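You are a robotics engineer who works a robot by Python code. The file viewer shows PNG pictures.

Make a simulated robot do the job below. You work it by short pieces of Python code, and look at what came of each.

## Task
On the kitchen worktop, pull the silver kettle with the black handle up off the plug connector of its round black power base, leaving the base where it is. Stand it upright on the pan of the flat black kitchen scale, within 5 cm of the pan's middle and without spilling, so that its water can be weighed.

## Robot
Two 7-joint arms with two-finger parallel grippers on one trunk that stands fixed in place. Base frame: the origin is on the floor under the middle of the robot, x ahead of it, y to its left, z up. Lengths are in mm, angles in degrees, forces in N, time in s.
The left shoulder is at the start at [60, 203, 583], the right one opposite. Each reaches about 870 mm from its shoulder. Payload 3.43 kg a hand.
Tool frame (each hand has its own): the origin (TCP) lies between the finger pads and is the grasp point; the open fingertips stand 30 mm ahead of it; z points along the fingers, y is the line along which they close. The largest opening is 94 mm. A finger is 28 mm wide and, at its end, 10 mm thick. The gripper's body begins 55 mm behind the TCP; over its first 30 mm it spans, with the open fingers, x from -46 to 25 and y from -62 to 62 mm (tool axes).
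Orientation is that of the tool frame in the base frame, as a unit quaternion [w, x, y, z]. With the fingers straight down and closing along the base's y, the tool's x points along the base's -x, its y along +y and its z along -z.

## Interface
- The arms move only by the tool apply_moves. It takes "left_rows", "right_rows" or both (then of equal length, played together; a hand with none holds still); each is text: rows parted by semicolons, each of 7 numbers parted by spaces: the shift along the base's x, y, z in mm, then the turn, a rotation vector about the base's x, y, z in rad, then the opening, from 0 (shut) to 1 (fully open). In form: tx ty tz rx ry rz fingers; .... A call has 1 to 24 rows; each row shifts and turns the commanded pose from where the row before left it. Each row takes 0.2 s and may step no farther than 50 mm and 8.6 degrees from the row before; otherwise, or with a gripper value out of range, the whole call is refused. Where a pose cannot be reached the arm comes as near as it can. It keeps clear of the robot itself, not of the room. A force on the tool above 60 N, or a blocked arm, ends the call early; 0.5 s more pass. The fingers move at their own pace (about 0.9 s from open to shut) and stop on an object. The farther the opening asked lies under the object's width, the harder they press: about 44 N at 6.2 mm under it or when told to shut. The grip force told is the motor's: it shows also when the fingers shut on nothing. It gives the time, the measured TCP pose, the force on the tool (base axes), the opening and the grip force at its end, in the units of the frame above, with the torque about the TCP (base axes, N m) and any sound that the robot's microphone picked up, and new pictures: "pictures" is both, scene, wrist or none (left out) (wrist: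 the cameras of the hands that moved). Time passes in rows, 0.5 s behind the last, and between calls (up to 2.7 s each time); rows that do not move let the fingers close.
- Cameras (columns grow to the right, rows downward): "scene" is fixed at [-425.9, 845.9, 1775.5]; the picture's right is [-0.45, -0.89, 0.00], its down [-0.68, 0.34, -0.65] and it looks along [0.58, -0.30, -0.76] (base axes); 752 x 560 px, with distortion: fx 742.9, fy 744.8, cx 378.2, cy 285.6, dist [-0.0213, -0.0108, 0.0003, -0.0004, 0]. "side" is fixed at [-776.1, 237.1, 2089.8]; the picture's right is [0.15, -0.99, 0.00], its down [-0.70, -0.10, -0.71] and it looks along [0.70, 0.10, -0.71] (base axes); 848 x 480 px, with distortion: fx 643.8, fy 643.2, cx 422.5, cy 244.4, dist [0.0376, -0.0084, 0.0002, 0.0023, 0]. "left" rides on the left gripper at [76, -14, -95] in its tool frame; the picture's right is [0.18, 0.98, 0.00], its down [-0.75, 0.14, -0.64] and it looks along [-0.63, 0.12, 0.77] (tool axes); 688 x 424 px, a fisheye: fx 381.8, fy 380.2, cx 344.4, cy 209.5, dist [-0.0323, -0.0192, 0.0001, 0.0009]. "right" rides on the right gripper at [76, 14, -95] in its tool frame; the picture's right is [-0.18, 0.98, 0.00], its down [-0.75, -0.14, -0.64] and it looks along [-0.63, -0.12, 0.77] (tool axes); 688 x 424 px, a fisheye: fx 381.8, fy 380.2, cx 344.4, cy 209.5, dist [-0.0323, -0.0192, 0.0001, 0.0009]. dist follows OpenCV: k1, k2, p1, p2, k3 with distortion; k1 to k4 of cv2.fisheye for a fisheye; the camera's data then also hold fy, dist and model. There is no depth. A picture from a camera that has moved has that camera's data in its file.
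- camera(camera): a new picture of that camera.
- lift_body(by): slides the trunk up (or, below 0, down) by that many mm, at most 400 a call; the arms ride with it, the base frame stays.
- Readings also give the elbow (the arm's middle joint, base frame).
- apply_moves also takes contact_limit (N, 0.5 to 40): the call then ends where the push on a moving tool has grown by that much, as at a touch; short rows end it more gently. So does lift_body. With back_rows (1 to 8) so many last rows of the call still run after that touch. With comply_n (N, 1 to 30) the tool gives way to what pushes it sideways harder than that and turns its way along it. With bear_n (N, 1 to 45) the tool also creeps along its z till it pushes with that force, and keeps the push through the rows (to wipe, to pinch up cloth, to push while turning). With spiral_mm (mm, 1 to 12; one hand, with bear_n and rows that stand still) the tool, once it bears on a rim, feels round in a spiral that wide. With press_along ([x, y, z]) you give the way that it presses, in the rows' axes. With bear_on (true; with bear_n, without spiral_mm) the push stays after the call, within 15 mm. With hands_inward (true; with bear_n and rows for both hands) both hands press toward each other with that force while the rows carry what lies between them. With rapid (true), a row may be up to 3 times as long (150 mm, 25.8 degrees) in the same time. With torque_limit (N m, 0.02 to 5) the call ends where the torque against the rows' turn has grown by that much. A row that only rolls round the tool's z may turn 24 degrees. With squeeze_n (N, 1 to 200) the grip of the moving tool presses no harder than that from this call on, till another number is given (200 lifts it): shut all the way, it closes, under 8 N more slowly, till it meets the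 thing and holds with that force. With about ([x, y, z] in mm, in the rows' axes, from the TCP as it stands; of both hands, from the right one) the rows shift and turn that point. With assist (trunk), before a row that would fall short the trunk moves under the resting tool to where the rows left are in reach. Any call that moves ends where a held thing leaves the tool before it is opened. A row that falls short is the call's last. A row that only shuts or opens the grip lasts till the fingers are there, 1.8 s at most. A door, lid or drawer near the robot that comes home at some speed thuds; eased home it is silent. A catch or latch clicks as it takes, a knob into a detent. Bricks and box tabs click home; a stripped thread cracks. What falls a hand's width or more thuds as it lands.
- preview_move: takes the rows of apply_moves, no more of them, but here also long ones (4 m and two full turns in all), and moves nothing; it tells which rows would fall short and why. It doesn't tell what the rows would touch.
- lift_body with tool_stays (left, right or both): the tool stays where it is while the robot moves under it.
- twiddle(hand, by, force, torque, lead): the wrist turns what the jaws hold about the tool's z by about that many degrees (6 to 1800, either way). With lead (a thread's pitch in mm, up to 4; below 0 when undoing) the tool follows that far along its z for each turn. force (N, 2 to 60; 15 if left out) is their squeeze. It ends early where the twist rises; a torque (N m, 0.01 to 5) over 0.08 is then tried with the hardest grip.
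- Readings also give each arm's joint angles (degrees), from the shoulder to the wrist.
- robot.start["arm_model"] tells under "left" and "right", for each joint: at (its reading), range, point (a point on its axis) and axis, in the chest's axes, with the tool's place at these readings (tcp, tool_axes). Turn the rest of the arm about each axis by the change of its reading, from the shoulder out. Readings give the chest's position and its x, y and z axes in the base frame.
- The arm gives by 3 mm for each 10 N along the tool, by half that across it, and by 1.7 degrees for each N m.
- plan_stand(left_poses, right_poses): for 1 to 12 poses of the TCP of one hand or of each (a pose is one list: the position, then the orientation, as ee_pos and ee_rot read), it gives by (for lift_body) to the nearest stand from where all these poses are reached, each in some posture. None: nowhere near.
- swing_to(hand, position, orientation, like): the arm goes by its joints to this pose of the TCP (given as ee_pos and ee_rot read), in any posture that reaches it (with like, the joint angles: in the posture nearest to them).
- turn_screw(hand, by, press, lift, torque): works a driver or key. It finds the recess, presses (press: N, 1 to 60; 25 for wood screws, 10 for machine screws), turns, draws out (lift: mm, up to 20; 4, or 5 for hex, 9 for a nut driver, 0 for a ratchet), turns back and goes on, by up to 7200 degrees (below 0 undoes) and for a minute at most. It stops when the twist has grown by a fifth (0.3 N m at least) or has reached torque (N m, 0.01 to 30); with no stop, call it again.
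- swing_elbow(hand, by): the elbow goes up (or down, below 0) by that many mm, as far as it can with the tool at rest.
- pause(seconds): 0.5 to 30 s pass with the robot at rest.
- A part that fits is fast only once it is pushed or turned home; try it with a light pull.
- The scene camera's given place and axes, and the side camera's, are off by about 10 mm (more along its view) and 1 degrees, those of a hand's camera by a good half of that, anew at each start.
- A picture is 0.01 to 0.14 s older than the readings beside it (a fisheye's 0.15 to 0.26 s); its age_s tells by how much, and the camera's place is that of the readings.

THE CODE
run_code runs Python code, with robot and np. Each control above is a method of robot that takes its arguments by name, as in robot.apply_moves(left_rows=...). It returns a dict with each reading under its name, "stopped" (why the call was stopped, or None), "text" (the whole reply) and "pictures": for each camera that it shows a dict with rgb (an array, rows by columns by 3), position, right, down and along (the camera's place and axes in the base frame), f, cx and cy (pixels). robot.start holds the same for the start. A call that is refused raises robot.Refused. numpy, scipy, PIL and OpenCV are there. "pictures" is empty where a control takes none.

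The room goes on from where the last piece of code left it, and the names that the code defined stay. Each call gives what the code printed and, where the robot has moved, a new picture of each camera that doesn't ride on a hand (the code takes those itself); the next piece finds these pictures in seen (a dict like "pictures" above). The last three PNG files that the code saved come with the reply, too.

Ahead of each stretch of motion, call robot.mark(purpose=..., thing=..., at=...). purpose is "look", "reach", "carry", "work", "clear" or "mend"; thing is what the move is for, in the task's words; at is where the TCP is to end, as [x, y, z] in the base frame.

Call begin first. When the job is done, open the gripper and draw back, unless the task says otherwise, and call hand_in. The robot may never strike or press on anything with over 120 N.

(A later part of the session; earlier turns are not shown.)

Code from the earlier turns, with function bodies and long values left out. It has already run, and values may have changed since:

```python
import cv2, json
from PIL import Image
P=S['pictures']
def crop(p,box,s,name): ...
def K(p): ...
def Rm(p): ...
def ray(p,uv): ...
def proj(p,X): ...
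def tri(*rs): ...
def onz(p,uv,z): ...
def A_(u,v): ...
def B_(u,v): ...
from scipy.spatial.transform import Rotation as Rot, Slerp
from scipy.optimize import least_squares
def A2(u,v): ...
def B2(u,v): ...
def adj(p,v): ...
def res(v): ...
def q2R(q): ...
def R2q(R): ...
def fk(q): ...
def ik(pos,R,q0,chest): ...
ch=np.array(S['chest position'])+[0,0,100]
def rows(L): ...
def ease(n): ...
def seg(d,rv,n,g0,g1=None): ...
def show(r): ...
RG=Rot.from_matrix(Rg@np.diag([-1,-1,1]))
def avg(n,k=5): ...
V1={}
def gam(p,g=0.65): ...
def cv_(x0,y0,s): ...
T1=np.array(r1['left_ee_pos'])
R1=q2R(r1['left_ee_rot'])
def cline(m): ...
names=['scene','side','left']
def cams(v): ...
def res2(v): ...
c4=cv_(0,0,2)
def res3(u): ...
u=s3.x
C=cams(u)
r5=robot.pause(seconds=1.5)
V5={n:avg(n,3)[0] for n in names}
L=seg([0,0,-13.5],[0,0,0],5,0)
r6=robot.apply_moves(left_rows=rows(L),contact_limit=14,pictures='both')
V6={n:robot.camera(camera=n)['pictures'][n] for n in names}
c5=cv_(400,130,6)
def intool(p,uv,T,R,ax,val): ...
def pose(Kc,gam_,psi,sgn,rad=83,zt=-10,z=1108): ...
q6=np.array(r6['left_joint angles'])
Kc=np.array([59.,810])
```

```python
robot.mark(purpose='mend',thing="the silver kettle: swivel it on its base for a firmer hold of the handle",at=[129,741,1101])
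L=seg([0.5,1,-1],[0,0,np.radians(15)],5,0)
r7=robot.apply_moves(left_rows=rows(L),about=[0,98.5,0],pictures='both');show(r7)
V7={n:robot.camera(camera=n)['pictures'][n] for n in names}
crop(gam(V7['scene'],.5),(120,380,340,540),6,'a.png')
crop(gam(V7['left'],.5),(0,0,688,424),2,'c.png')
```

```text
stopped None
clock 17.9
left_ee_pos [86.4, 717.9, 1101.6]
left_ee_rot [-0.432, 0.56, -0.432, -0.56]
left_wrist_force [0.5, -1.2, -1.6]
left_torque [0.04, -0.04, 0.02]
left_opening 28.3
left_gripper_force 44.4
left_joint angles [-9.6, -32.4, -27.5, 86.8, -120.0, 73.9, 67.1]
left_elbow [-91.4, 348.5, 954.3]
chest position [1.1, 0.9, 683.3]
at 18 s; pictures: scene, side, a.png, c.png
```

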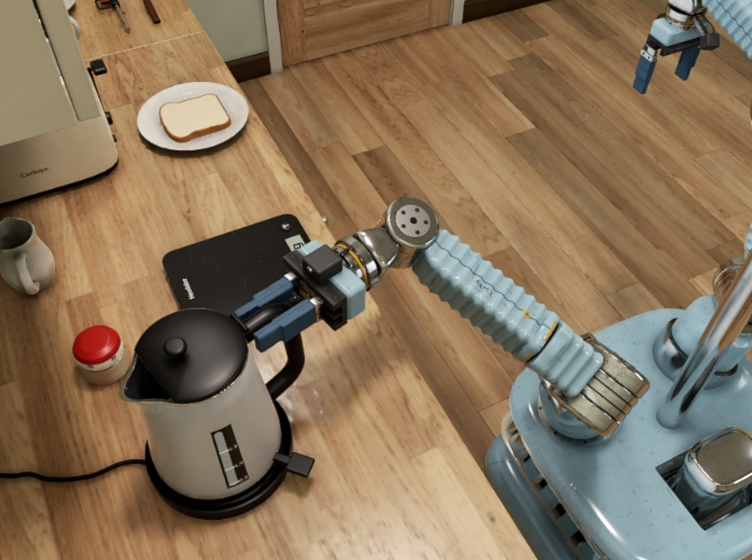

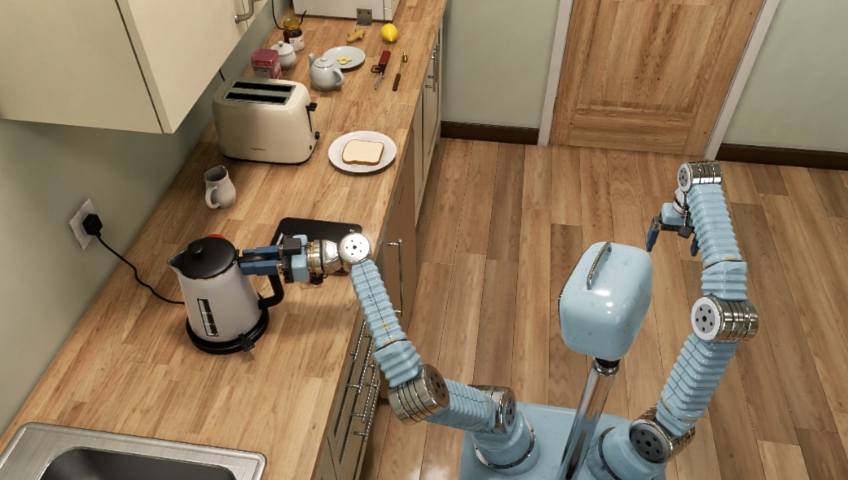

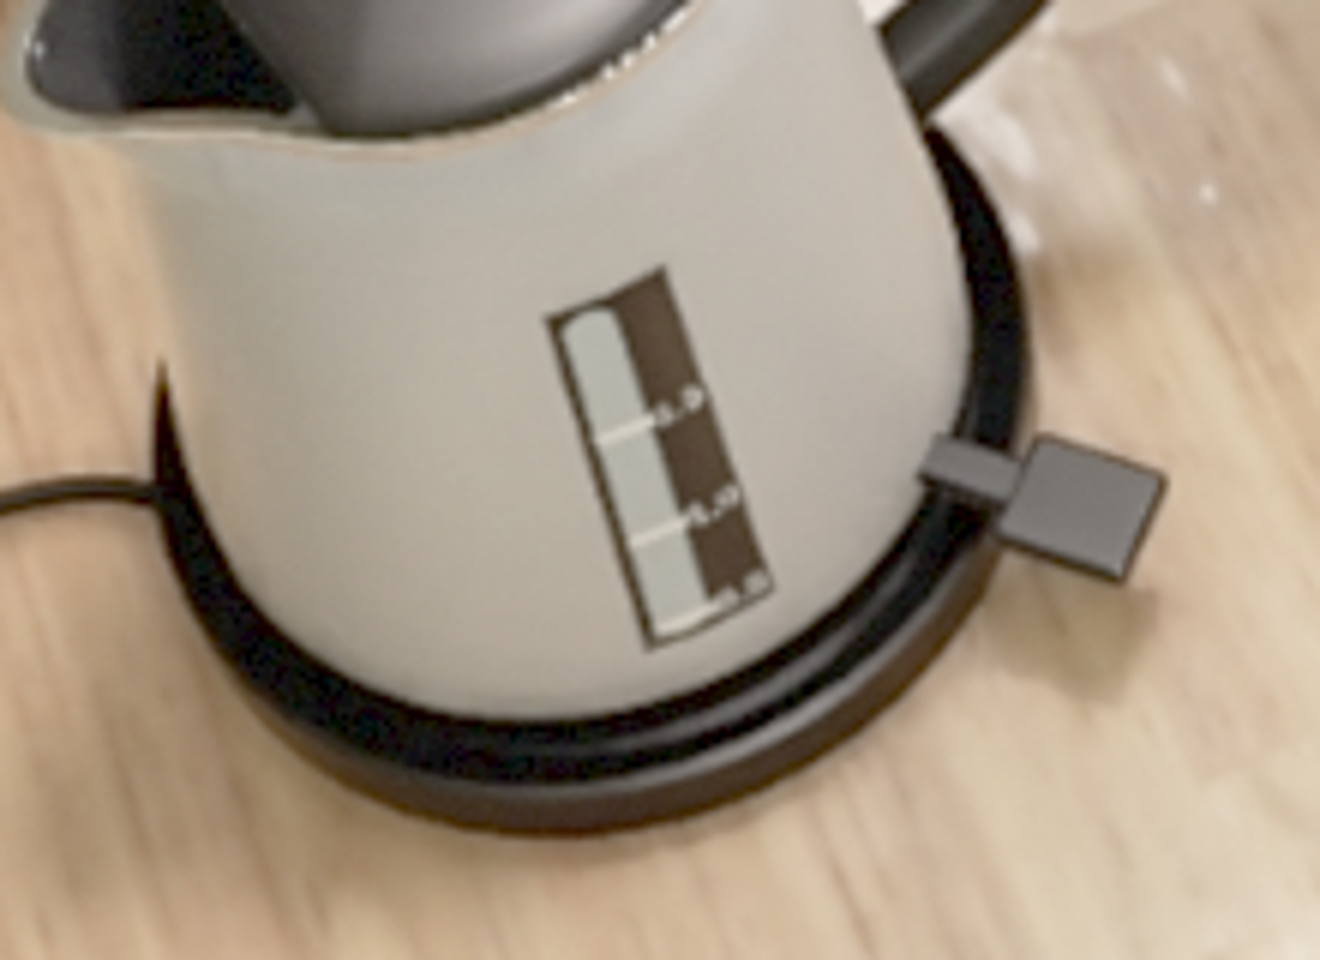

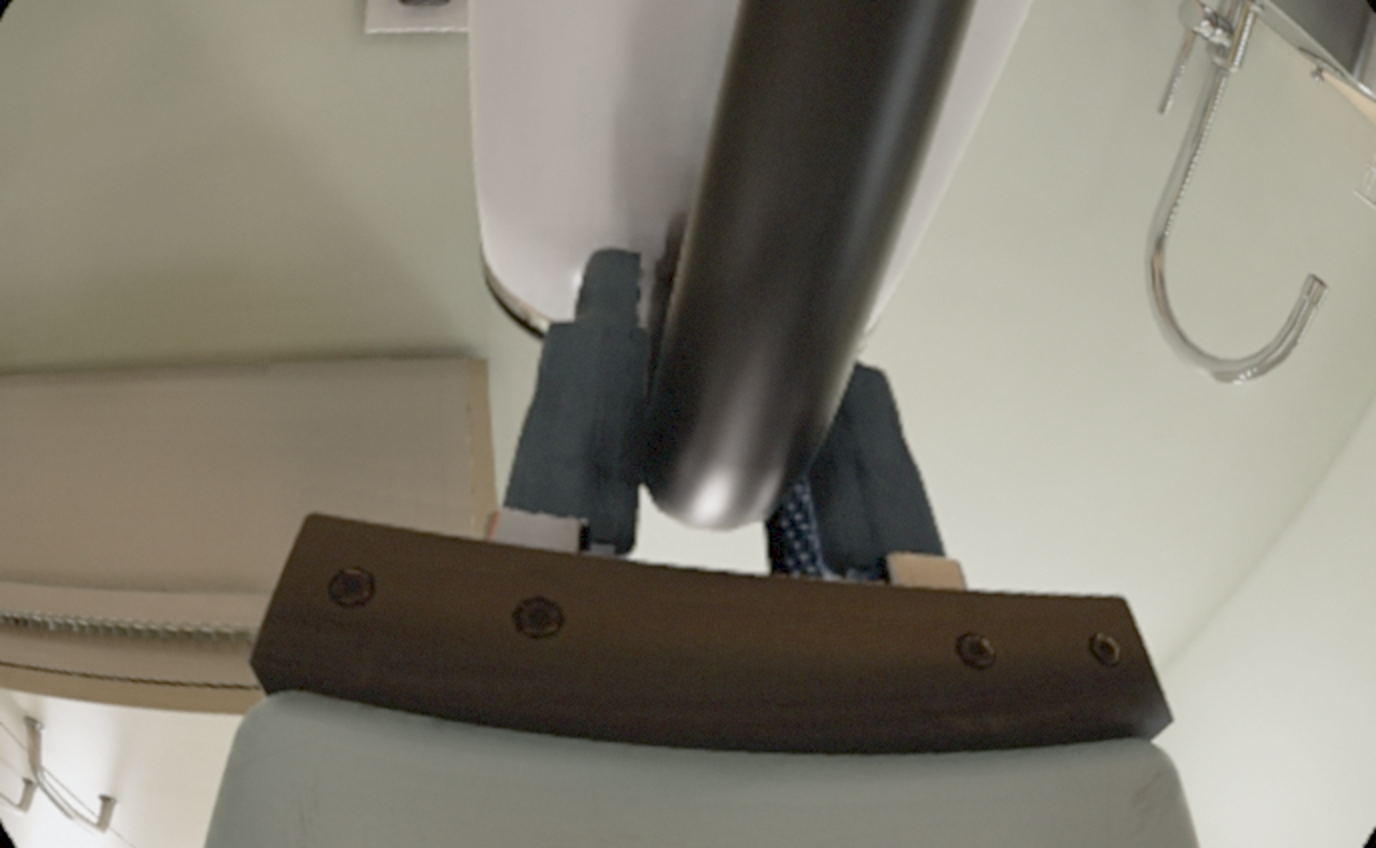

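```python
R7=q2R(r7['left_ee_rot']);ab=R7.apply([0,0,98.5]);ab[2]=0
print('axis now',np.array(r7['left_ee_pos'])+ab)
L=seg([-0.5,-1,-0.7],[0,0,np.radians(30)],9,0)
r8=robot.apply_moves(left_rows=rows(L),about=list(ab),pictures='both');show(r8)
R8=q2R(r8['left_ee_rot']);T8=np.array(r8['left_ee_pos']);print('axis',T8+R8.apply([0,0,98.5]))
V8={n:robot.camera(camera=n)['pictures'][n] for n in names}
crop(gam(V8['scene'],.5),(120,380,340,540),6,'a.png')
crop(gam(V8['left'],.5),(0,0,688,424),2,'c.png')
```

```text
axis now [  61.4  813.2 1101.6]
stopped None
clock 20.1
left_ee_pos [128.1, 739.6, 1101.1]
left_ee_rot [-0.271, 0.655, -0.272, -0.651]
left_wrist_force [-1.3, -1.5, 2.7]
left_torque [-0.02, -0.11, -0.04]
left_opening 28.3
left_gripper_force 43.8
left_joint angles [-2.8, 3.6, -54.5, 58.3, -97.1, 80.4, 76.2]
left_elbow [103.2, 344.6, 991.6]
chest position [1.4, 0.6, 683.3]
axis [  58.6  809.4 1100.5]
at 20 s; pictures: scene, side, a.png, c.png
```

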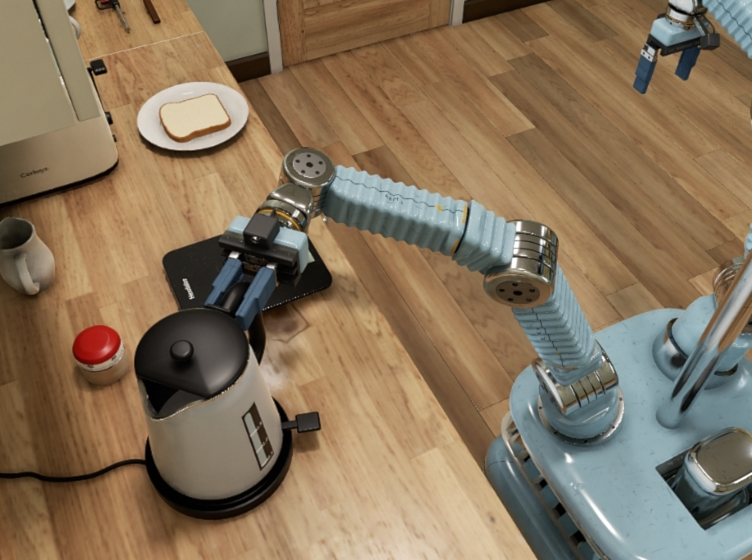

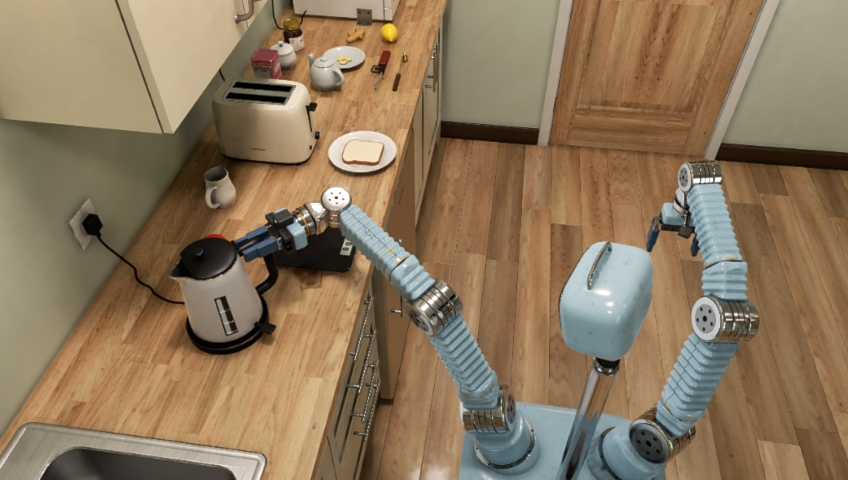

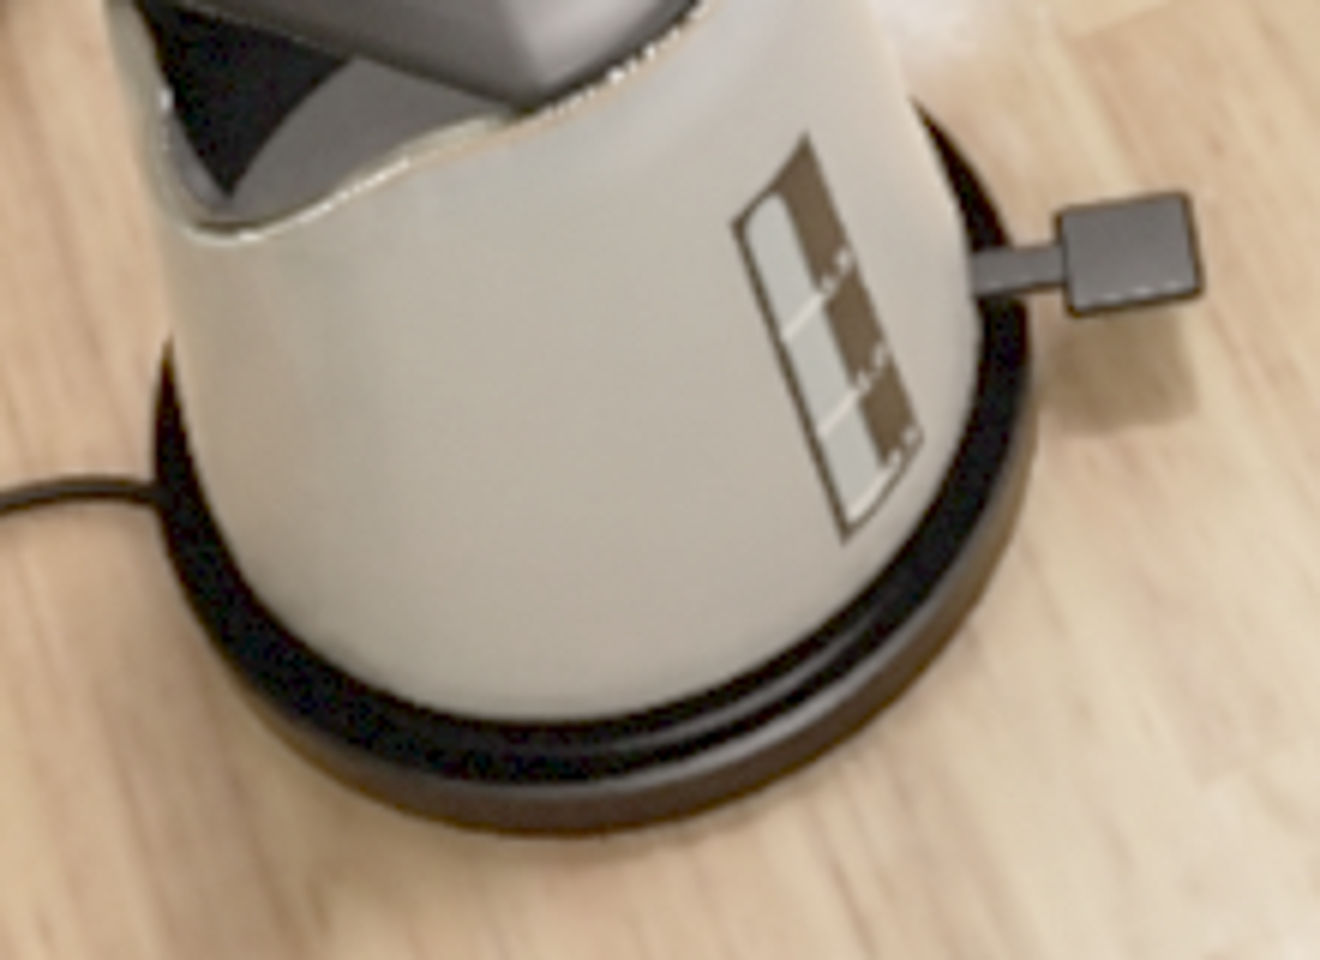

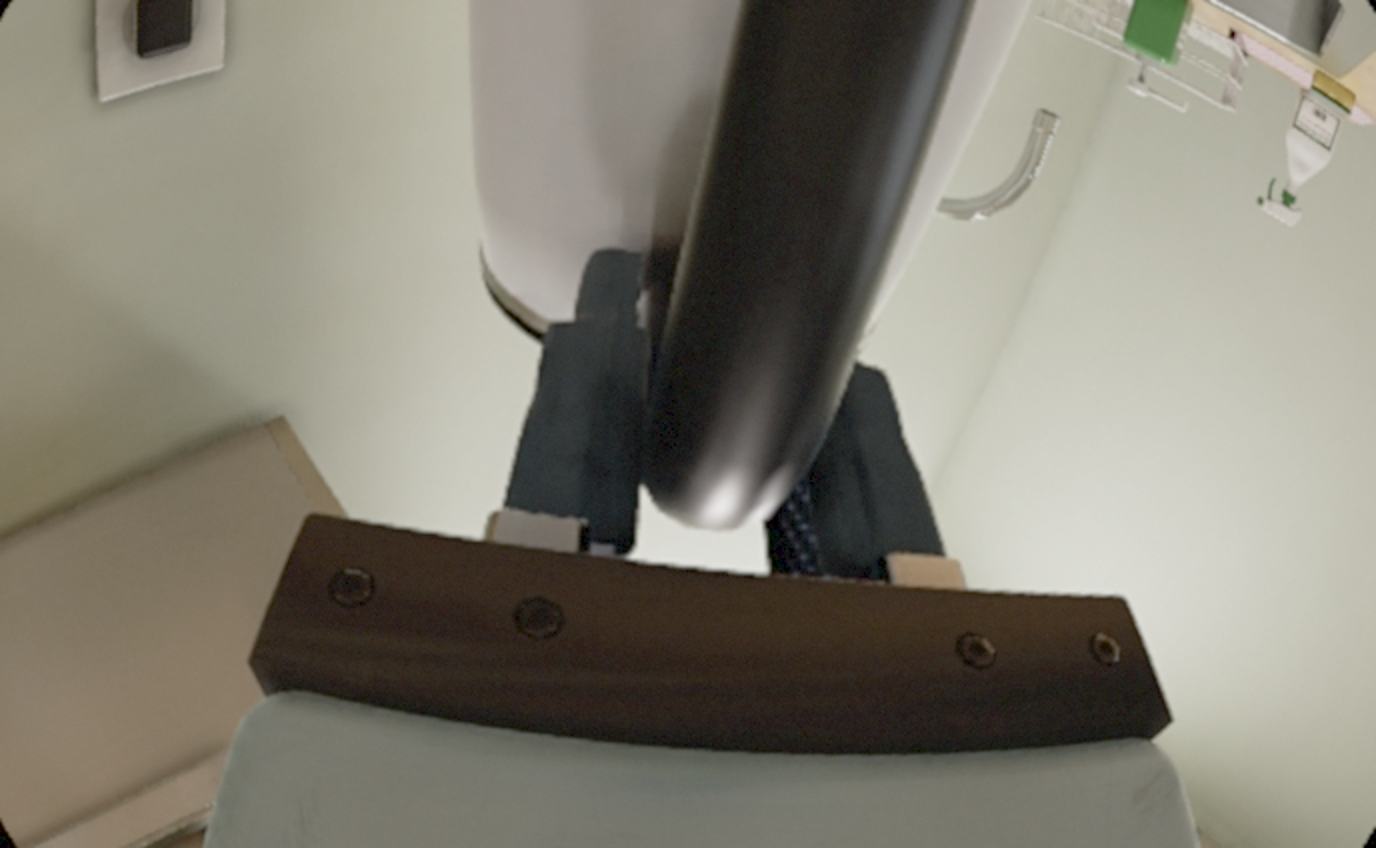

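```python
mk=u[20:].copy();mk[0:3]=[59,809.5,45];mk[4]=975;mk[6]=123;mk[8]=25
def box(x,y,z,st=4):
    g=np.meshgrid(*[np.linspace(a,b,max(2,int(abs(b-a)/st)+1)) for a,b in(x,y,z)]);return np.c_[g[0].ravel(),g[1].ravel(),g[2].ravel()]
def grip_pts(op):
    h=op/2;Ps=[box((-46,25),(-62,62),(-110,-55),8),box((58,96),(-34,6),(-115,-75),8)]
    for s_ in(1,-1): Ps+=[box((-13,13),(s_*h,s_*(h+10)),(0,30)),box((-14,14),(s_*(h-3.2),s_*(h+15)),(-55,6))]
    return np.vstack(Ps)
from scipy.spatial import cKDTree
def clear(p,R,op,m):
    X=p+R.apply(grip_pts(op));dh=cKDTree(cline(m)).query(X)[0].min()-11
    rr=np.hypot(X[:,0]-m[0],X[:,1]-m[1])-np.maximum(60,m[12]+m[13]*(m[10]-X[:,2])/100)
    db=np.maximum(rr,X[:,2]-1140).min()
    g=np.radians(m[2]);er=np.array([np.sin(g),-np.cos(g),0]);et=np.array([np.cos(g),np.sin(g),0])
    H=np.r_[m[:2],1127]+62*er+np.linspace(-13,13,14)[:,None]*et
    return dh,db,cKDTree(H).query(X)[0].min()-3.5
pg,RH=pose(mk[:2],45,86,-1,rad=87,zt=-10);pre=pg-RH.apply([0,0,68])
er=np.array([np.sin(np.pi/4),-np.cos(np.pi/4),0]);et=np.array([np.cos(np.pi/4),np.sin(np.pi/4),0])
Bz=[T8,T8+135*er,pre+105*er-15*et,pre];N=21
tt=np.r_[0,np.cumsum(0.5*ease(N)+0.5/N)]
def bez(B,t): return (1-t)**3*B[0]+3*t*(1-t)**2*B[1]+3*t*t*(1-t)*B[2]+t**3*B[3]
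wr=np.r_[0,0,0.15,0.4,0.7,np.ones(13),0.7,0.4,0.15];sr=np.clip(np.r_[0,np.cumsum(wr)/wr.sum()],0,1)
sl=Slerp([0,1],Rot.concatenate([R8,RH]));print(np.degrees((RH*R8.inv()).magnitude()))
ops=np.interp(np.arange(N+1),[0,3,12,N],[50,66,66,50])
path=[(bez(Bz,t),sl(s_),o) for t,s_,o in zip(tt,sr,ops)]
q=np.array(r8['left_joint angles'])
for p,R,o in path:
    q,e=ik(p,R,q,ch);print(p,np.array(clear(p,R,o,mk)),q,round(e,1),fk(q)[2][3]+ch)
print('in',clear(pg,RH,46,mk))
def torows(path): return [np.r_[b[0]-a[0],(b[1]*a[1].inv()).as_rotvec(),b[2]/94] for a,b in zip(path[:-1],path[1:])]
L=[np.r_[np.zeros(6),50/94]]*2+torows(path)
print(max(np.degrees(np.linalg.norm(x[3:6])) for x in L),robot.preview_move(left_rows=rows(L))['text'])
```

```text
117.41643362353514
[ 128.1  739.6 1101.1] [10.2 10.  15. ] [ -2.7   3.7 -54.6  58.7 -97.1  80.3  76.6] 0.0 [105.2 345.  994.9]
[ 135.4  732.1 1101.1] [12.7 20.7 21.9] [ -4.4   3.1 -53.5  59.7 -98.9  82.5  76.8] 0.0 [103.1 343.7 995.8]
[ 143.2  723.5 1101.2] [14.9 32.4 31.6] [  -6.2    2.5  -52.3   60.7 -100.8   85.    77. ] 0.0 [100.7 342.4 996.7]
[ 151.   714.1 1101.3] [17.3 45.2 42.8] [  -8.4    1.3  -50.5   61.9 -102.6   87.5   77.4] 0.0 [ 95.6 341.4 997.8]
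[ 158.3  704.1 1101.5] [19.  56.4 53.9] [ -10.9   -0.6  -47.9   63.2 -104.2   90.    78.3] 0.0 [ 86.1 341.1 998.8]
[ 164.6  694.  1101.7] [20.4 66.6 64.4] [ -13.5   -3.5  -44.1   64.6 -105.5   92.1   79.9] 0.0 [ 71.4 342.2 999.1]
[ 169.3  684.2 1102.1] [26.  75.1 73.1] [ -16.2   -7.4  -39.4   66.4 -106.3   93.7   82.3] 0.0 [ 51.8 345.1 997.8]
[ 172.1  675.1 1102.5] [30.3 81.2 80.8] [ -18.3  -11.2  -34.8   68.4 -106.7   94.6   84.9] 0.0 [ 32.1 349.  994.8]
[ 172.8  667.1 1103. ] [34.7 85.6 87. ] [ -20.1  -15.   -30.5   70.5 -106.8   95.    87.6] 0.0 [ 12.2 353.7 990. ]
[ 171.2  660.6 1103.6] [38.2 87.8 91.5] [ -21.7  -18.9  -26.7   72.7 -106.4   94.7   90.3] 0.0 [ -7.9 359.2 983.3]
[ 167.5  655.9 1104.2] [40.2 88.  94.1] [ -23.2  -22.9  -23.3   74.8 -105.9   93.7   92.9] 0.0 [-28.  365.4 974.5]
[ 161.9  653.2 1104.9] [40.8 86.3 94.8] [ -24.7  -27.   -20.5   76.8 -105.2   92.2   95.2] 0.0 [-47.8 372.4 963.5]
[ 154.7  652.5 1105.5] [40.1 82.6 93.6] [ -26.4  -31.2  -18.2   78.6 -104.3   90.1   97.2] 0.0 [-66.8 380.2 950.3]
[ 146.2  653.8 1106.1] [38.  77.5 88.9] [ -28.2  -35.4  -16.2   80.1 -103.5   87.6   98.8] 0.0 [-84.4 388.9 934.8]
[ 137.   657.  1106.6] [34.9 71.  81. ] [ -30.2  -39.6  -14.6   81.1 -102.5   84.8   99.9] 0.0 [-99.8 398.5 917.5]
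[ 127.6  661.8 1107. ] [31.3 63.5 71.8] [ -32.5  -43.6  -13.3   81.8 -101.5   81.8  100.6] 0.0 [-112.7  408.8  898.6]
[ 118.2  668.  1107.4] [27.5 55.6 62. ] [ -35.   -47.6  -12.1   82.  -100.5   78.7  100.9] 0.0 [-122.4  419.9  878.6]
[ 109.2  675.1 1107.6] [23.7 47.5 51.9] [-37.7 -51.3 -10.9  81.9 -99.3  75.6 100.9] 0.0 [-128.9  431.4  858.1]
[ 101.   682.7 1107.8] [20.4 39.8 42.2] [-40.6 -54.8  -9.8  81.5 -98.   72.5 100.6] 0.0 [-132.1  443.2  837.5]
[  93.8  690.4 1107.9] [18.9 32.  33.1] [-42.8 -57.1  -8.9  80.5 -96.9  70.3  99.7] 0.0 [-132.1  451.7  823.1]
[  87.6  697.7 1108. ] [19.7 24.2 25.1] [-44.2 -58.3  -8.4  79.2 -96.1  69.1  98.4] 0.0 [-131.  457.  815.]
[  82.5  704.2 1108. ] [22.4 16.7 18.5] [-44.9 -58.7  -8.2  77.8 -95.5  68.6  96.9] 0.0 [-129.6  459.4  812.1]
in (np.float64(7.082656401321021), np.float64(-2.484012797669294), np.float64(6.646166633640323))
7.575253782163581 every row is in reach
at 20 s; pictures: scene, side
```

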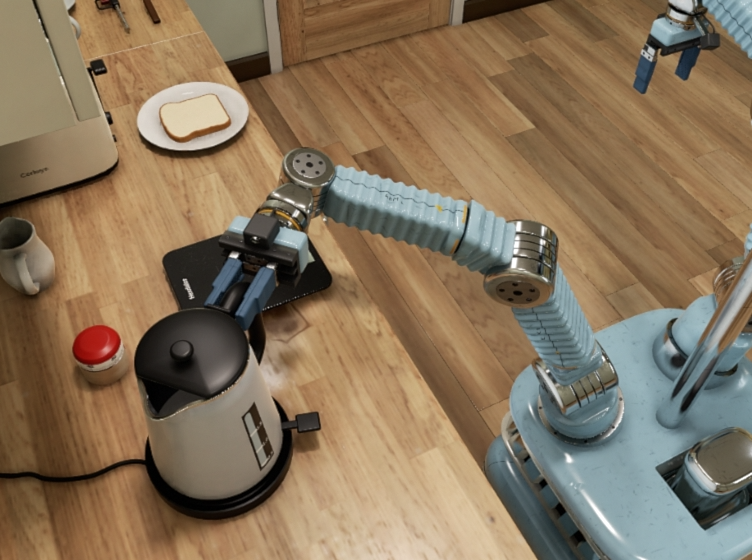

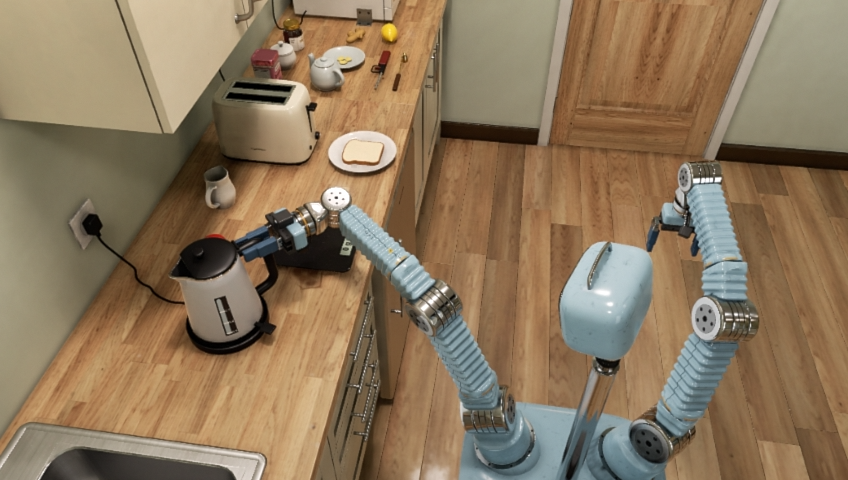

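```python
def grip_pts(op):
    h=op/2;Ps=[box((-25,25),(-62,62),(-110,-55),8),box((-46,-25),(-20,20),(-90,-55),6),box((58,96),(-34,6),(-115,-75),8)]
    for s_ in(1,-1): Ps+=[box((-13,13),(s_*h,s_*(h+10)),(0,30)),box((-14,14),(s_*(h-3.2),s_*(h+15)),(-55,6))]
    return np.vstack(Ps)
pg,RH=pose(mk[:2],45,81,-1,rad=88,zt=-6);pre=pg-RH.apply([0,0,65])
print(pg,pre,clear(pg,RH,46,mk),clear(*pose(mk[:2],45,81,-1,rad=84.5,zt=-6),28.3,mk))
Bz=[T8,T8+125*er,pre+90*er-15*et,pre];sl=Slerp([0,1],Rot.concatenate([R8,RH]))
path=[(bez(Bz,t),sl(s_),o) for t,s_,o in zip(tt,sr,ops)]
cm=np.min([clear(p,R,o,mk) for p,R,o in path[1:]],0);print(cm);assert cm.min()>10
L=[np.r_[np.zeros(6),50/94]]*3+torows(path)
robot.mark(purpose='mend',thing="the kettle's black handle: grip it anew from the side",at=list(pre))
r9=robot.apply_moves(left_rows=rows(L[:17]));show(r9)
if r9['stopped'] is None:
    if r9['left_elbow'][1]>365:
        r9=robot.swing_elbow(hand='left',by=float(min(60,985-r9['left_elbow'][2])));show(r9)
    if r9['stopped'] is None and r9['left_elbow'][1]<=365:
        r9=robot.apply_moves(left_rows=rows(L[17:]));show(r9)
V9={n:avg(n,3)[0] for n in names}
crop(gam(V9['scene']),(170,230,410,430),5,'a.png')
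crop(gam(V9['side']),(185,210,335,310),8,'b.png')
crop(gam(V9['left'],.5),(0,0,688,424),2,'c.png')
```

```text
[ 124.8  752.1 1108. ] [  86.5  699.5 1108. ] (np.float64(6.118909012258236), np.float64(8.045150971385596), np.float64(6.847395106171671)) (np.float64(-0.16621667653234162), np.float64(5.6651253496280845), np.float64(3.40760725033837))
[12.7 19.9 21.4]
stopped None
clock 25.8
left_ee_pos [133.9, 660.9, 1105.7]
left_ee_rot [-0.598, 0.749, -0.266, -0.1]
left_wrist_force [0.9, 0.2, 0.0]
left_torque [0.03, 0.0, -0.05]
left_opening 62.0
left_gripper_force 0.1
left_joint angles [-30.5, -39.2, -15.2, 82.2, -106.2, 86.2, 102.4]
left_elbow [-100.3, 401.8, 916.1]
chest position [1.0, 0.9, 683.2]
stopped None
clock 27.3
left_ee_pos [133.9, 660.3, 1105.8]
left_ee_rot [-0.599, 0.748, -0.267, -0.1]
left_wrist_force [0.4, 0.4, -0.6]
left_torque [0.02, 0.02, 0.02]
left_opening 62.0
left_gripper_force 0.1
left_joint angles [6.1, -33.6, -13.0, 82.3, -80.4, 62.5, 104.0]
left_elbow [-99.8, 300.2, 970.8]
chest position [-0.8, 0.7, 682.2]
stopped None
clock 29.4
left_ee_pos [86.5, 699.3, 1107.0]
left_ee_rot [-0.671, 0.674, -0.219, 0.218]
left_wrist_force [-0.3, 0.0, -0.6]
left_torque [0.0, 0.04, -0.01]
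left_opening 49.1
left_gripper_force 0.1
left_joint angles [-15.0, -51.4, -23.0, 81.7, -70.8, 42.8, 101.6]
left_elbow [-177.8, 356.6, 882.9]
chest position [1.5, -0.2, 680.7]
at 29 s; pictures: scene, side, a.png, b.png, c.png
```

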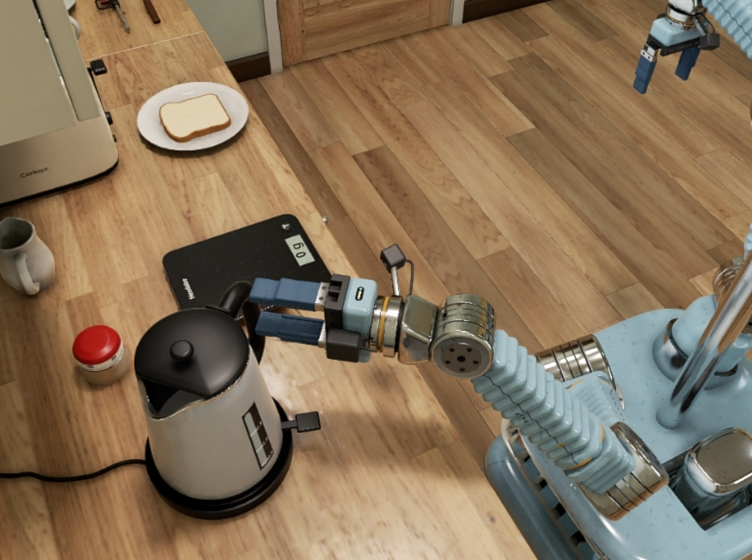

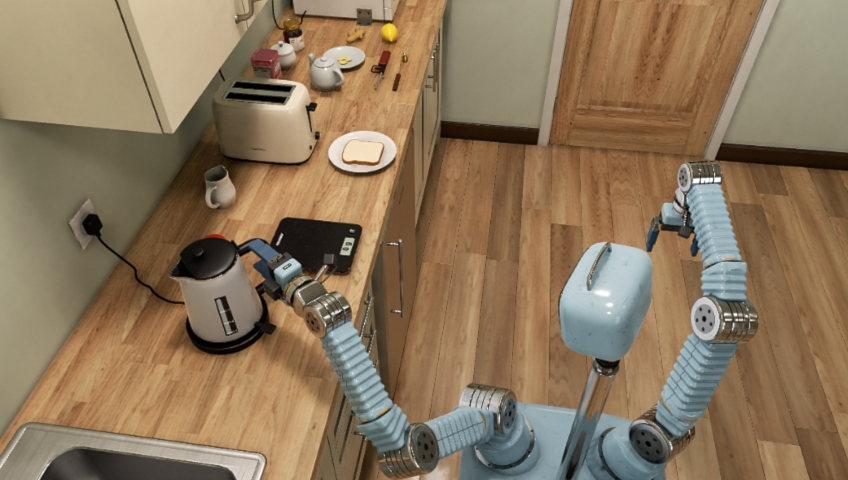

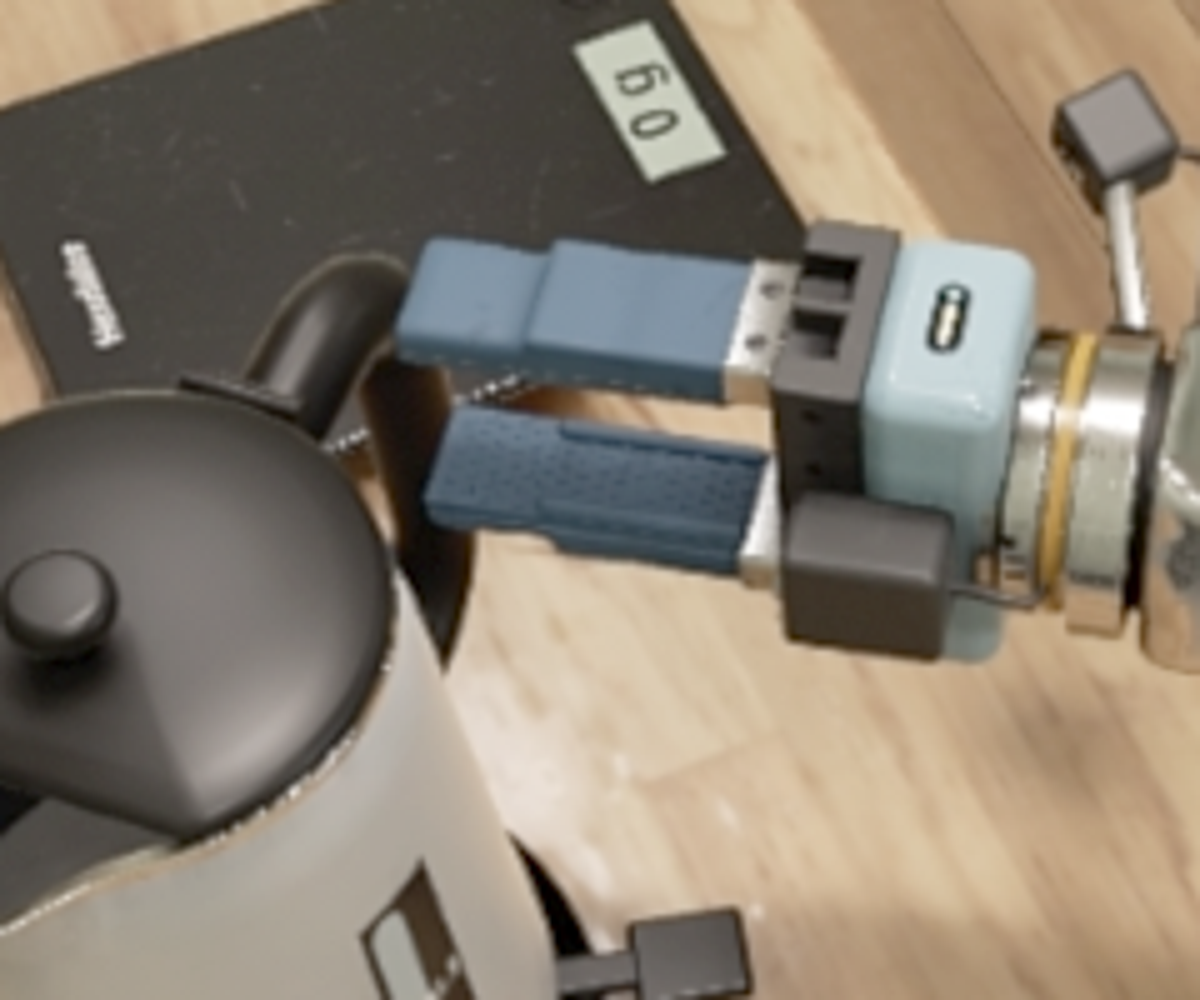

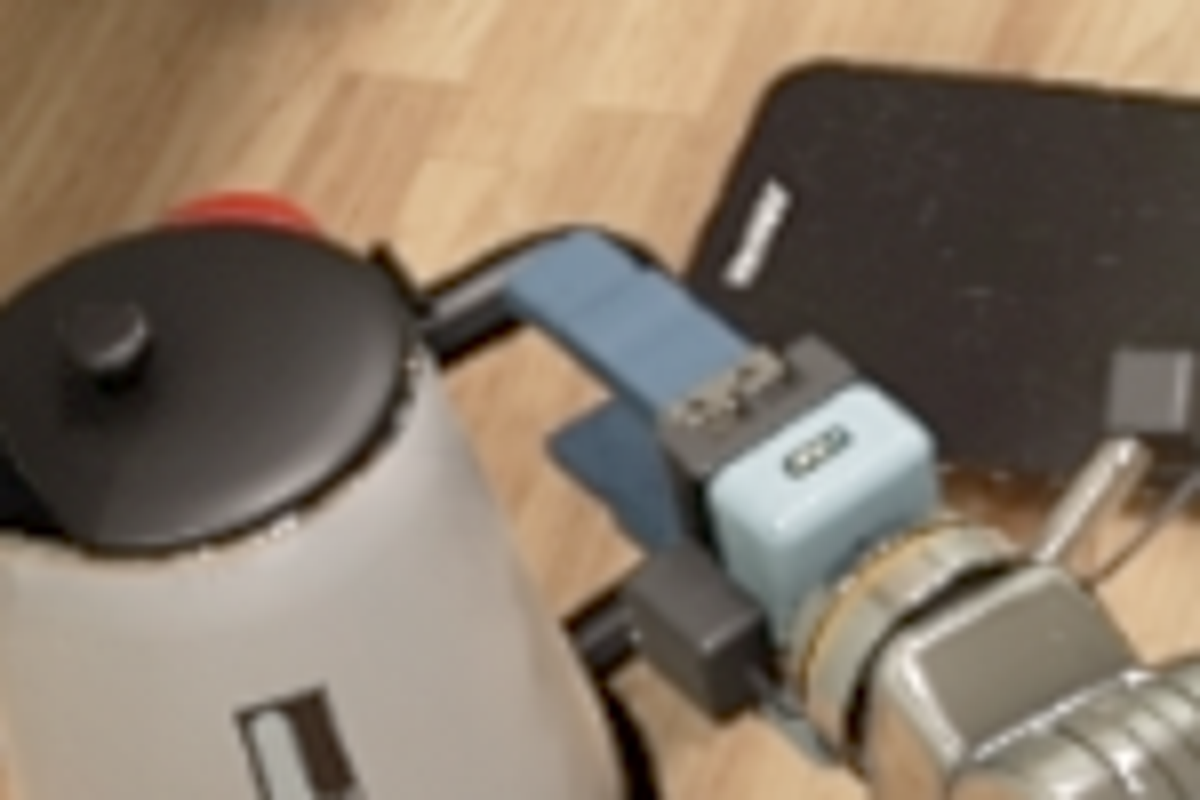

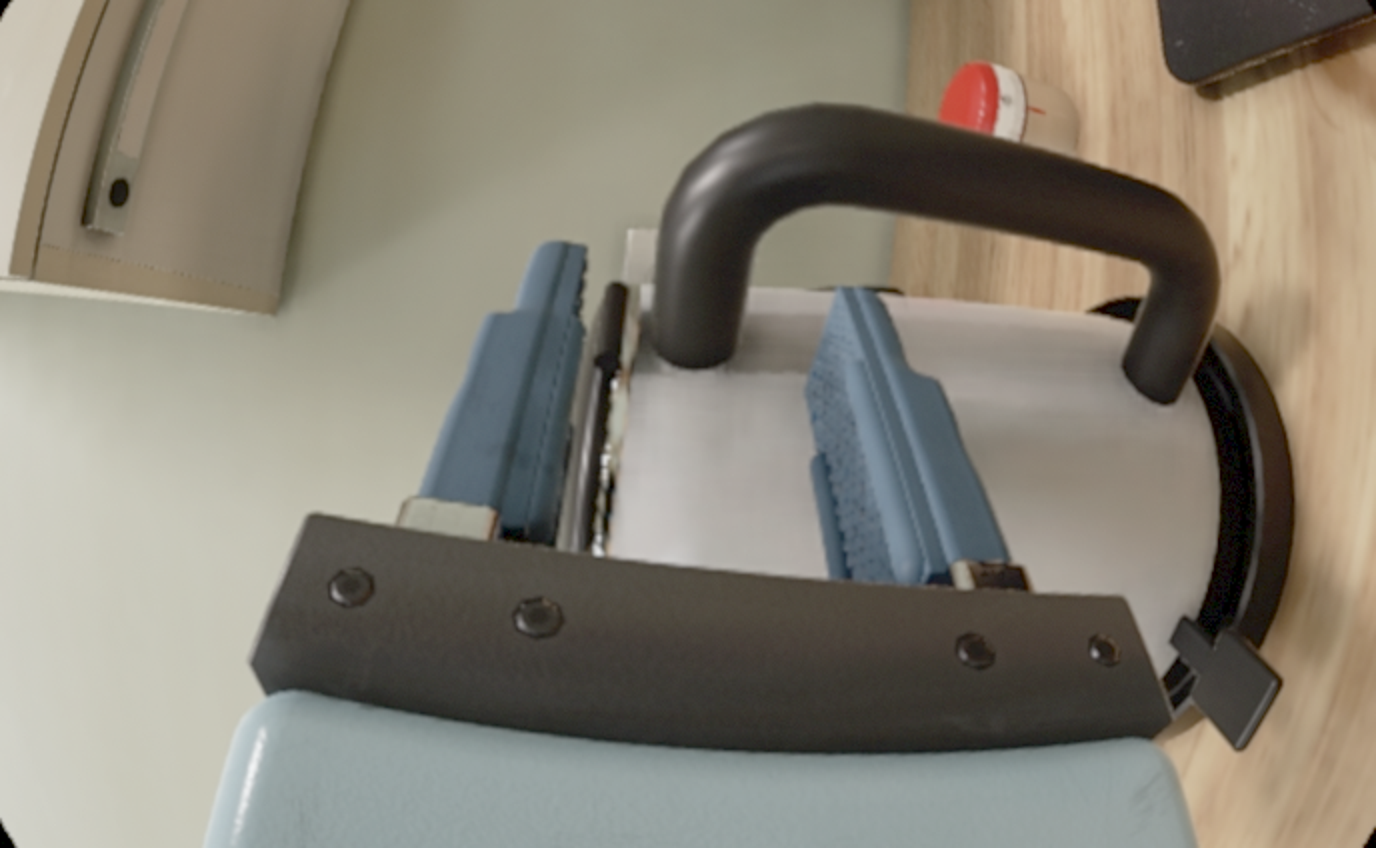

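```python
def wcam(p,R):
    M=R*R1.inv();return adj(p,np.r_[M.apply(u[12:15]),M.apply(u[15:18])])
T9=np.array(r9['left_ee_pos']);R9=q2R(r9['left_ee_rot']);W9=wcam(V9['left'],R9)
print('cam in tool',R9.inv().apply(V9['left']['position']-T9),R1.inv().apply(V1['left']['position']-T1))
a9,b9=cv_(170,230,5),cv_(185,210,8)
s9=[(W9,c4(*p),.5) for p in [(653,330),(655,260),(670,195),(715,140),(770,113),(830,103),(900,113),(1000,139),(1100,166),(1175,195),(1213,250),(1217,310),(1190,375),(738,335),(748,275),(762,235),(810,207),(900,212),(1000,231),(1100,251),(1149,272),(1130,340)]]
s9+=[(C['scene'],a9(*p),1.5) for p in [(250,355),(290,290),(355,255),(335,410),(360,365),(472,560),(458,630)]]+[(C['side'],b9(*p),1.5) for p in [(440,287),(520,240),(450,360),(500,333)]]
hin=[(W9,c4(617,287)),(W9,c4(607,365))]
def res9(m):
    cl=cline(m);r=[]
    for c,uv,sg in s9:
        o,d=ray(c,uv);r.append((np.linalg.norm(np.cross(cl-o,d),axis=1).min()-m[9])/sg)
    g=np.radians(m[2]);e1=np.array([np.sin(g),-np.cos(g),0]);e2=np.array([np.cos(g),np.sin(g),0])
    for (c,uv),s_ in zip(hin,(1,-1)):
        o,d=ray(c,uv);r+=list(np.cross(np.r_[m[:2],m[3]+19]+62*e1+14*s_*e2-o,d)/1.5)
    return np.r_[r,(m-mk[:10])/np.array([1.5,1.5,.7,3,20,2,5,8,15,.5])]
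f=least_squares(res9,mk[:10],loss='soft_l1',diff_step=1e-5,x_scale='jac');print(f.x,f.cost);print(f.fun)
m9=np.r_[f.x,mk[10:]]
im=cv2.resize(gam(V9['left'],.5)['rgb'],None,fx=2,fy=2,interpolation=cv2.INTER_CUBIC)
def draw(im,c,X,col,s=2,o=(0,0)):
    for p in proj(c,X): cv2.circle(im,(int(round((p[0]-o[0]+.5)*s-.5)),int(round((p[1]-o[1]+.5)*s-.5))),1,col,-1)
t=np.linspace(0,2*np.pi,120)
def circ(c,r,z): return np.c_[c[0]+r*np.cos(t),c[1]+r*np.sin(t),0*t+z]
draw(im,W9,cline(m9)[::5],(255,0,0))
for z in (1125.6,1080,1030,980,940): draw(im,W9,circ(m9,m9[12]+m9[13]*(m9[10]-z)/100,z),(0,255,0))
for z in (925,902): draw(im,W9,circ(m9,93,z),(0,255,255))
Image.fromarray(im).save('c.png')
for rad,op in((88,49),(84.5,28.3)):
    p,R=pose(m9[:2],m9[2],81+(m9[2]-45),-1,rad=rad,zt=-6,z=m9[3]);print(p,R9.inv().apply(p-T9),clear(p,R9,op,m9))
print('scale corner',tri(ray(W9,c4(1185,82)),ray(C['side'],B_(580,312))))
```

```text
cam in tool [ 74.8 -13.8 -93.7] [ 76.1 -13.4 -95.5]
[  59.2  809.5   44.9 1107.   971.3  120.9  125.6   25.8   36.4   10.6] 16.033604549438053
[-4.   1.4  1.5  0.5 -0.5  0.3  0.7 -1.  -0.9  0.2 -0.7 -1.   0.3  3.4
 -0.2  0.2  1.5  0.   0.2 -0.9 -1.8 -0.2  1.1  1.3  0.4 -0.3 -1.8  0.3
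  0.5 -1.4  0.3 -0.5 -1.1  0.1 -0.  -0.6 -0.2  0.   0.1  0.1  0.  -0.2
 -0.4 -0.2 -0.4  0.5  0.   0.8 -0.4]
[ 124.8  752.  1107. ] [ 0.  -0.3 65.2] (np.float64(6.167912866569882), np.float64(7.713946461150627), np.float64(6.864516558300984))
[ 122.4  754.5 1107. ] [-3.4 -0.3 65.7] (np.float64(-0.45292733087461734), np.float64(5.516211304396862), np.float64(3.3004045454023485))
scale corner (array([233.4, 777.2, 933.7]), [np.float64(0.5163475818810662), np.float64(0.5163475818810734)])
at 29 s; pictures: c.png
```

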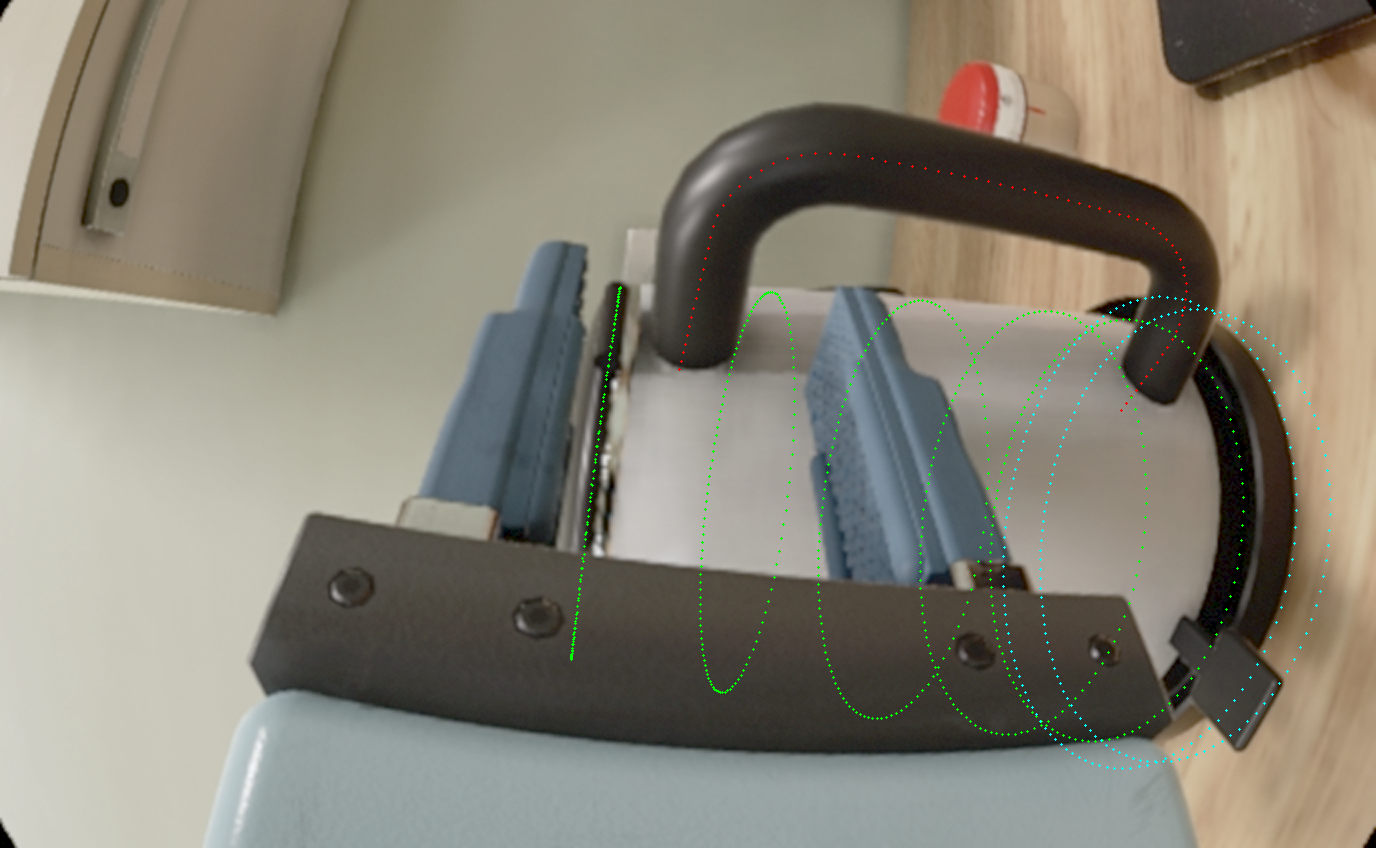

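```python
def cline(m):
    cx,cy,yaw,zt,zb,ro,rb,r1_,r2_=m[:9];sl_=np.radians(SL[0]);sb=np.radians(SL[1])
    t=np.linspace(-sl_,np.pi/2,14);t2=np.linspace(0,np.pi/2-sb,12)
    a=np.c_[ro-r1_+r1_*np.sin(t),zt-r1_+r1_*np.cos(t)];b=np.c_[rb-r2_+r2_*np.cos(t2),zb+r2_-r2_*np.sin(t2)]
    pl=np.vstack([[[50,a[0,1]-(a[0,0]-50)*np.tan(sl_)]],a,b,[[60,b[-1,1]-(b[-1,0]-60)*np.tan(sb)]]])
    s=np.r_[0,np.cumsum(np.linalg.norm(np.diff(pl,axis=0),axis=1))];u_=np.linspace(0,s[-1],400)
    rr=np.interp(u_,s,pl[:,0]);z=np.interp(u_,s,pl[:,1]);y=np.radians(yaw)
    return np.c_[cx+rr*np.sin(y),cy-rr*np.cos(y),z]
SL=[5,5]
def res9b(x): SL[:]=x[10:];return res9(x[:10])
f=least_squares(res9b,np.r_[mk[:10],5,5],loss='soft_l1',diff_step=1e-5,x_scale='jac');print(f.x,f.cost);print(f.fun);SL[:]=f.x[10:]
m9=np.r_[f.x[:10],mk[10:]];c=cline(m9);print(np.c_[np.hypot(*(c[:,:2]-m9[:2]).T),c[:,2]][10:150:8])
```

```text
[  59.4  809.6   44.8 1108.   974.2  121.   125.2   28.7   30.8   10.7
    6.2   14.5] 8.813605287579541
[-0.1  0.5  0.3  0.6 -0.   0.2  0.4 -1.  -0.5 -0.3 -1.3  0.1  0.3 -0.
  0.4  0.8  0.9  0.1 -0.2 -1.6 -1.3  0.3  0.9  1.   0.4 -0.3 -1.9  0.3
  0.6 -1.  -0.2 -1.2 -1.1 -0.5  0.1 -0.5 -0.9  0.   0.2  0.3  0.1 -0.2
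 -0.  -0.  -0.3  0.4  0.4  0.4 -0.2]
[[  56.1 1104.3]
 [  61.  1104.8]
 [  65.9 1105.3]
 [  70.8 1105.9]
 [  75.8 1106.4]
 [  80.7 1106.9]
 [  85.6 1107.4]
 [  90.5 1107.9]
 [  95.4 1107.8]
 [ 100.2 1106.9]
 [ 104.8 1105.1]
 [ 109.1 1102.6]
 [ 112.8 1099.4]
 [ 115.9 1095.6]
 [ 118.4 1091.3]
 [ 120.1 1086.7]
 [ 120.9 1081.8]
 [ 121.2 1076.9]]
at 29 s; pictures: none, as the robot has not moved
```

```python
pg,_=pose(m9[:2],m9[2],81+(m9[2]-45),-1,rad=85,zt=-6,z=1107);print(pg,clear(pg,R9,43,m9))
robot.mark(purpose='reach',thing="the kettle's black handle, by its top bar",at=list(pg))
L=seg(pg-T9,[0,0,0],8,50/94,43/94)
r10=robot.apply_moves(left_rows=rows(L),contact_limit=6);show(r10)
V10={n:avg(n,2)[0] for n in names}
crop(gam(V10['scene']),(150,230,390,430),5,'a.png')
crop(gam(V10['side']),(175,200,325,300),8,'b.png')
crop(gam(V10['left'],.5),(0,0,688,424),2,'c.png')
```

```text
[ 122.9  754.2 1107. ] (np.float64(5.90889460635945), np.float64(5.098055508866665), np.float64(3.988534707492449))
stopped None
clock 32.6
left_ee_pos [123.1, 755.8, 1108.2]
left_ee_rot [0.675, -0.672, 0.216, -0.215]
left_wrist_force [0.3, 1.0, 0.1]
left_torque [-0.02, -0.02, -0.01]
left_opening 42.8
left_gripper_force 0.0
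left_joint angles [-23.4, -44.7, -32.3, 72.2, -70.7, 39.0, 98.7]
left_elbow [-131.4, 393.3, 896.0]
chest position [1.7, -0.1, 680.7]
at 33 s; pictures: scene, side, a.png, b.png, c.png
```

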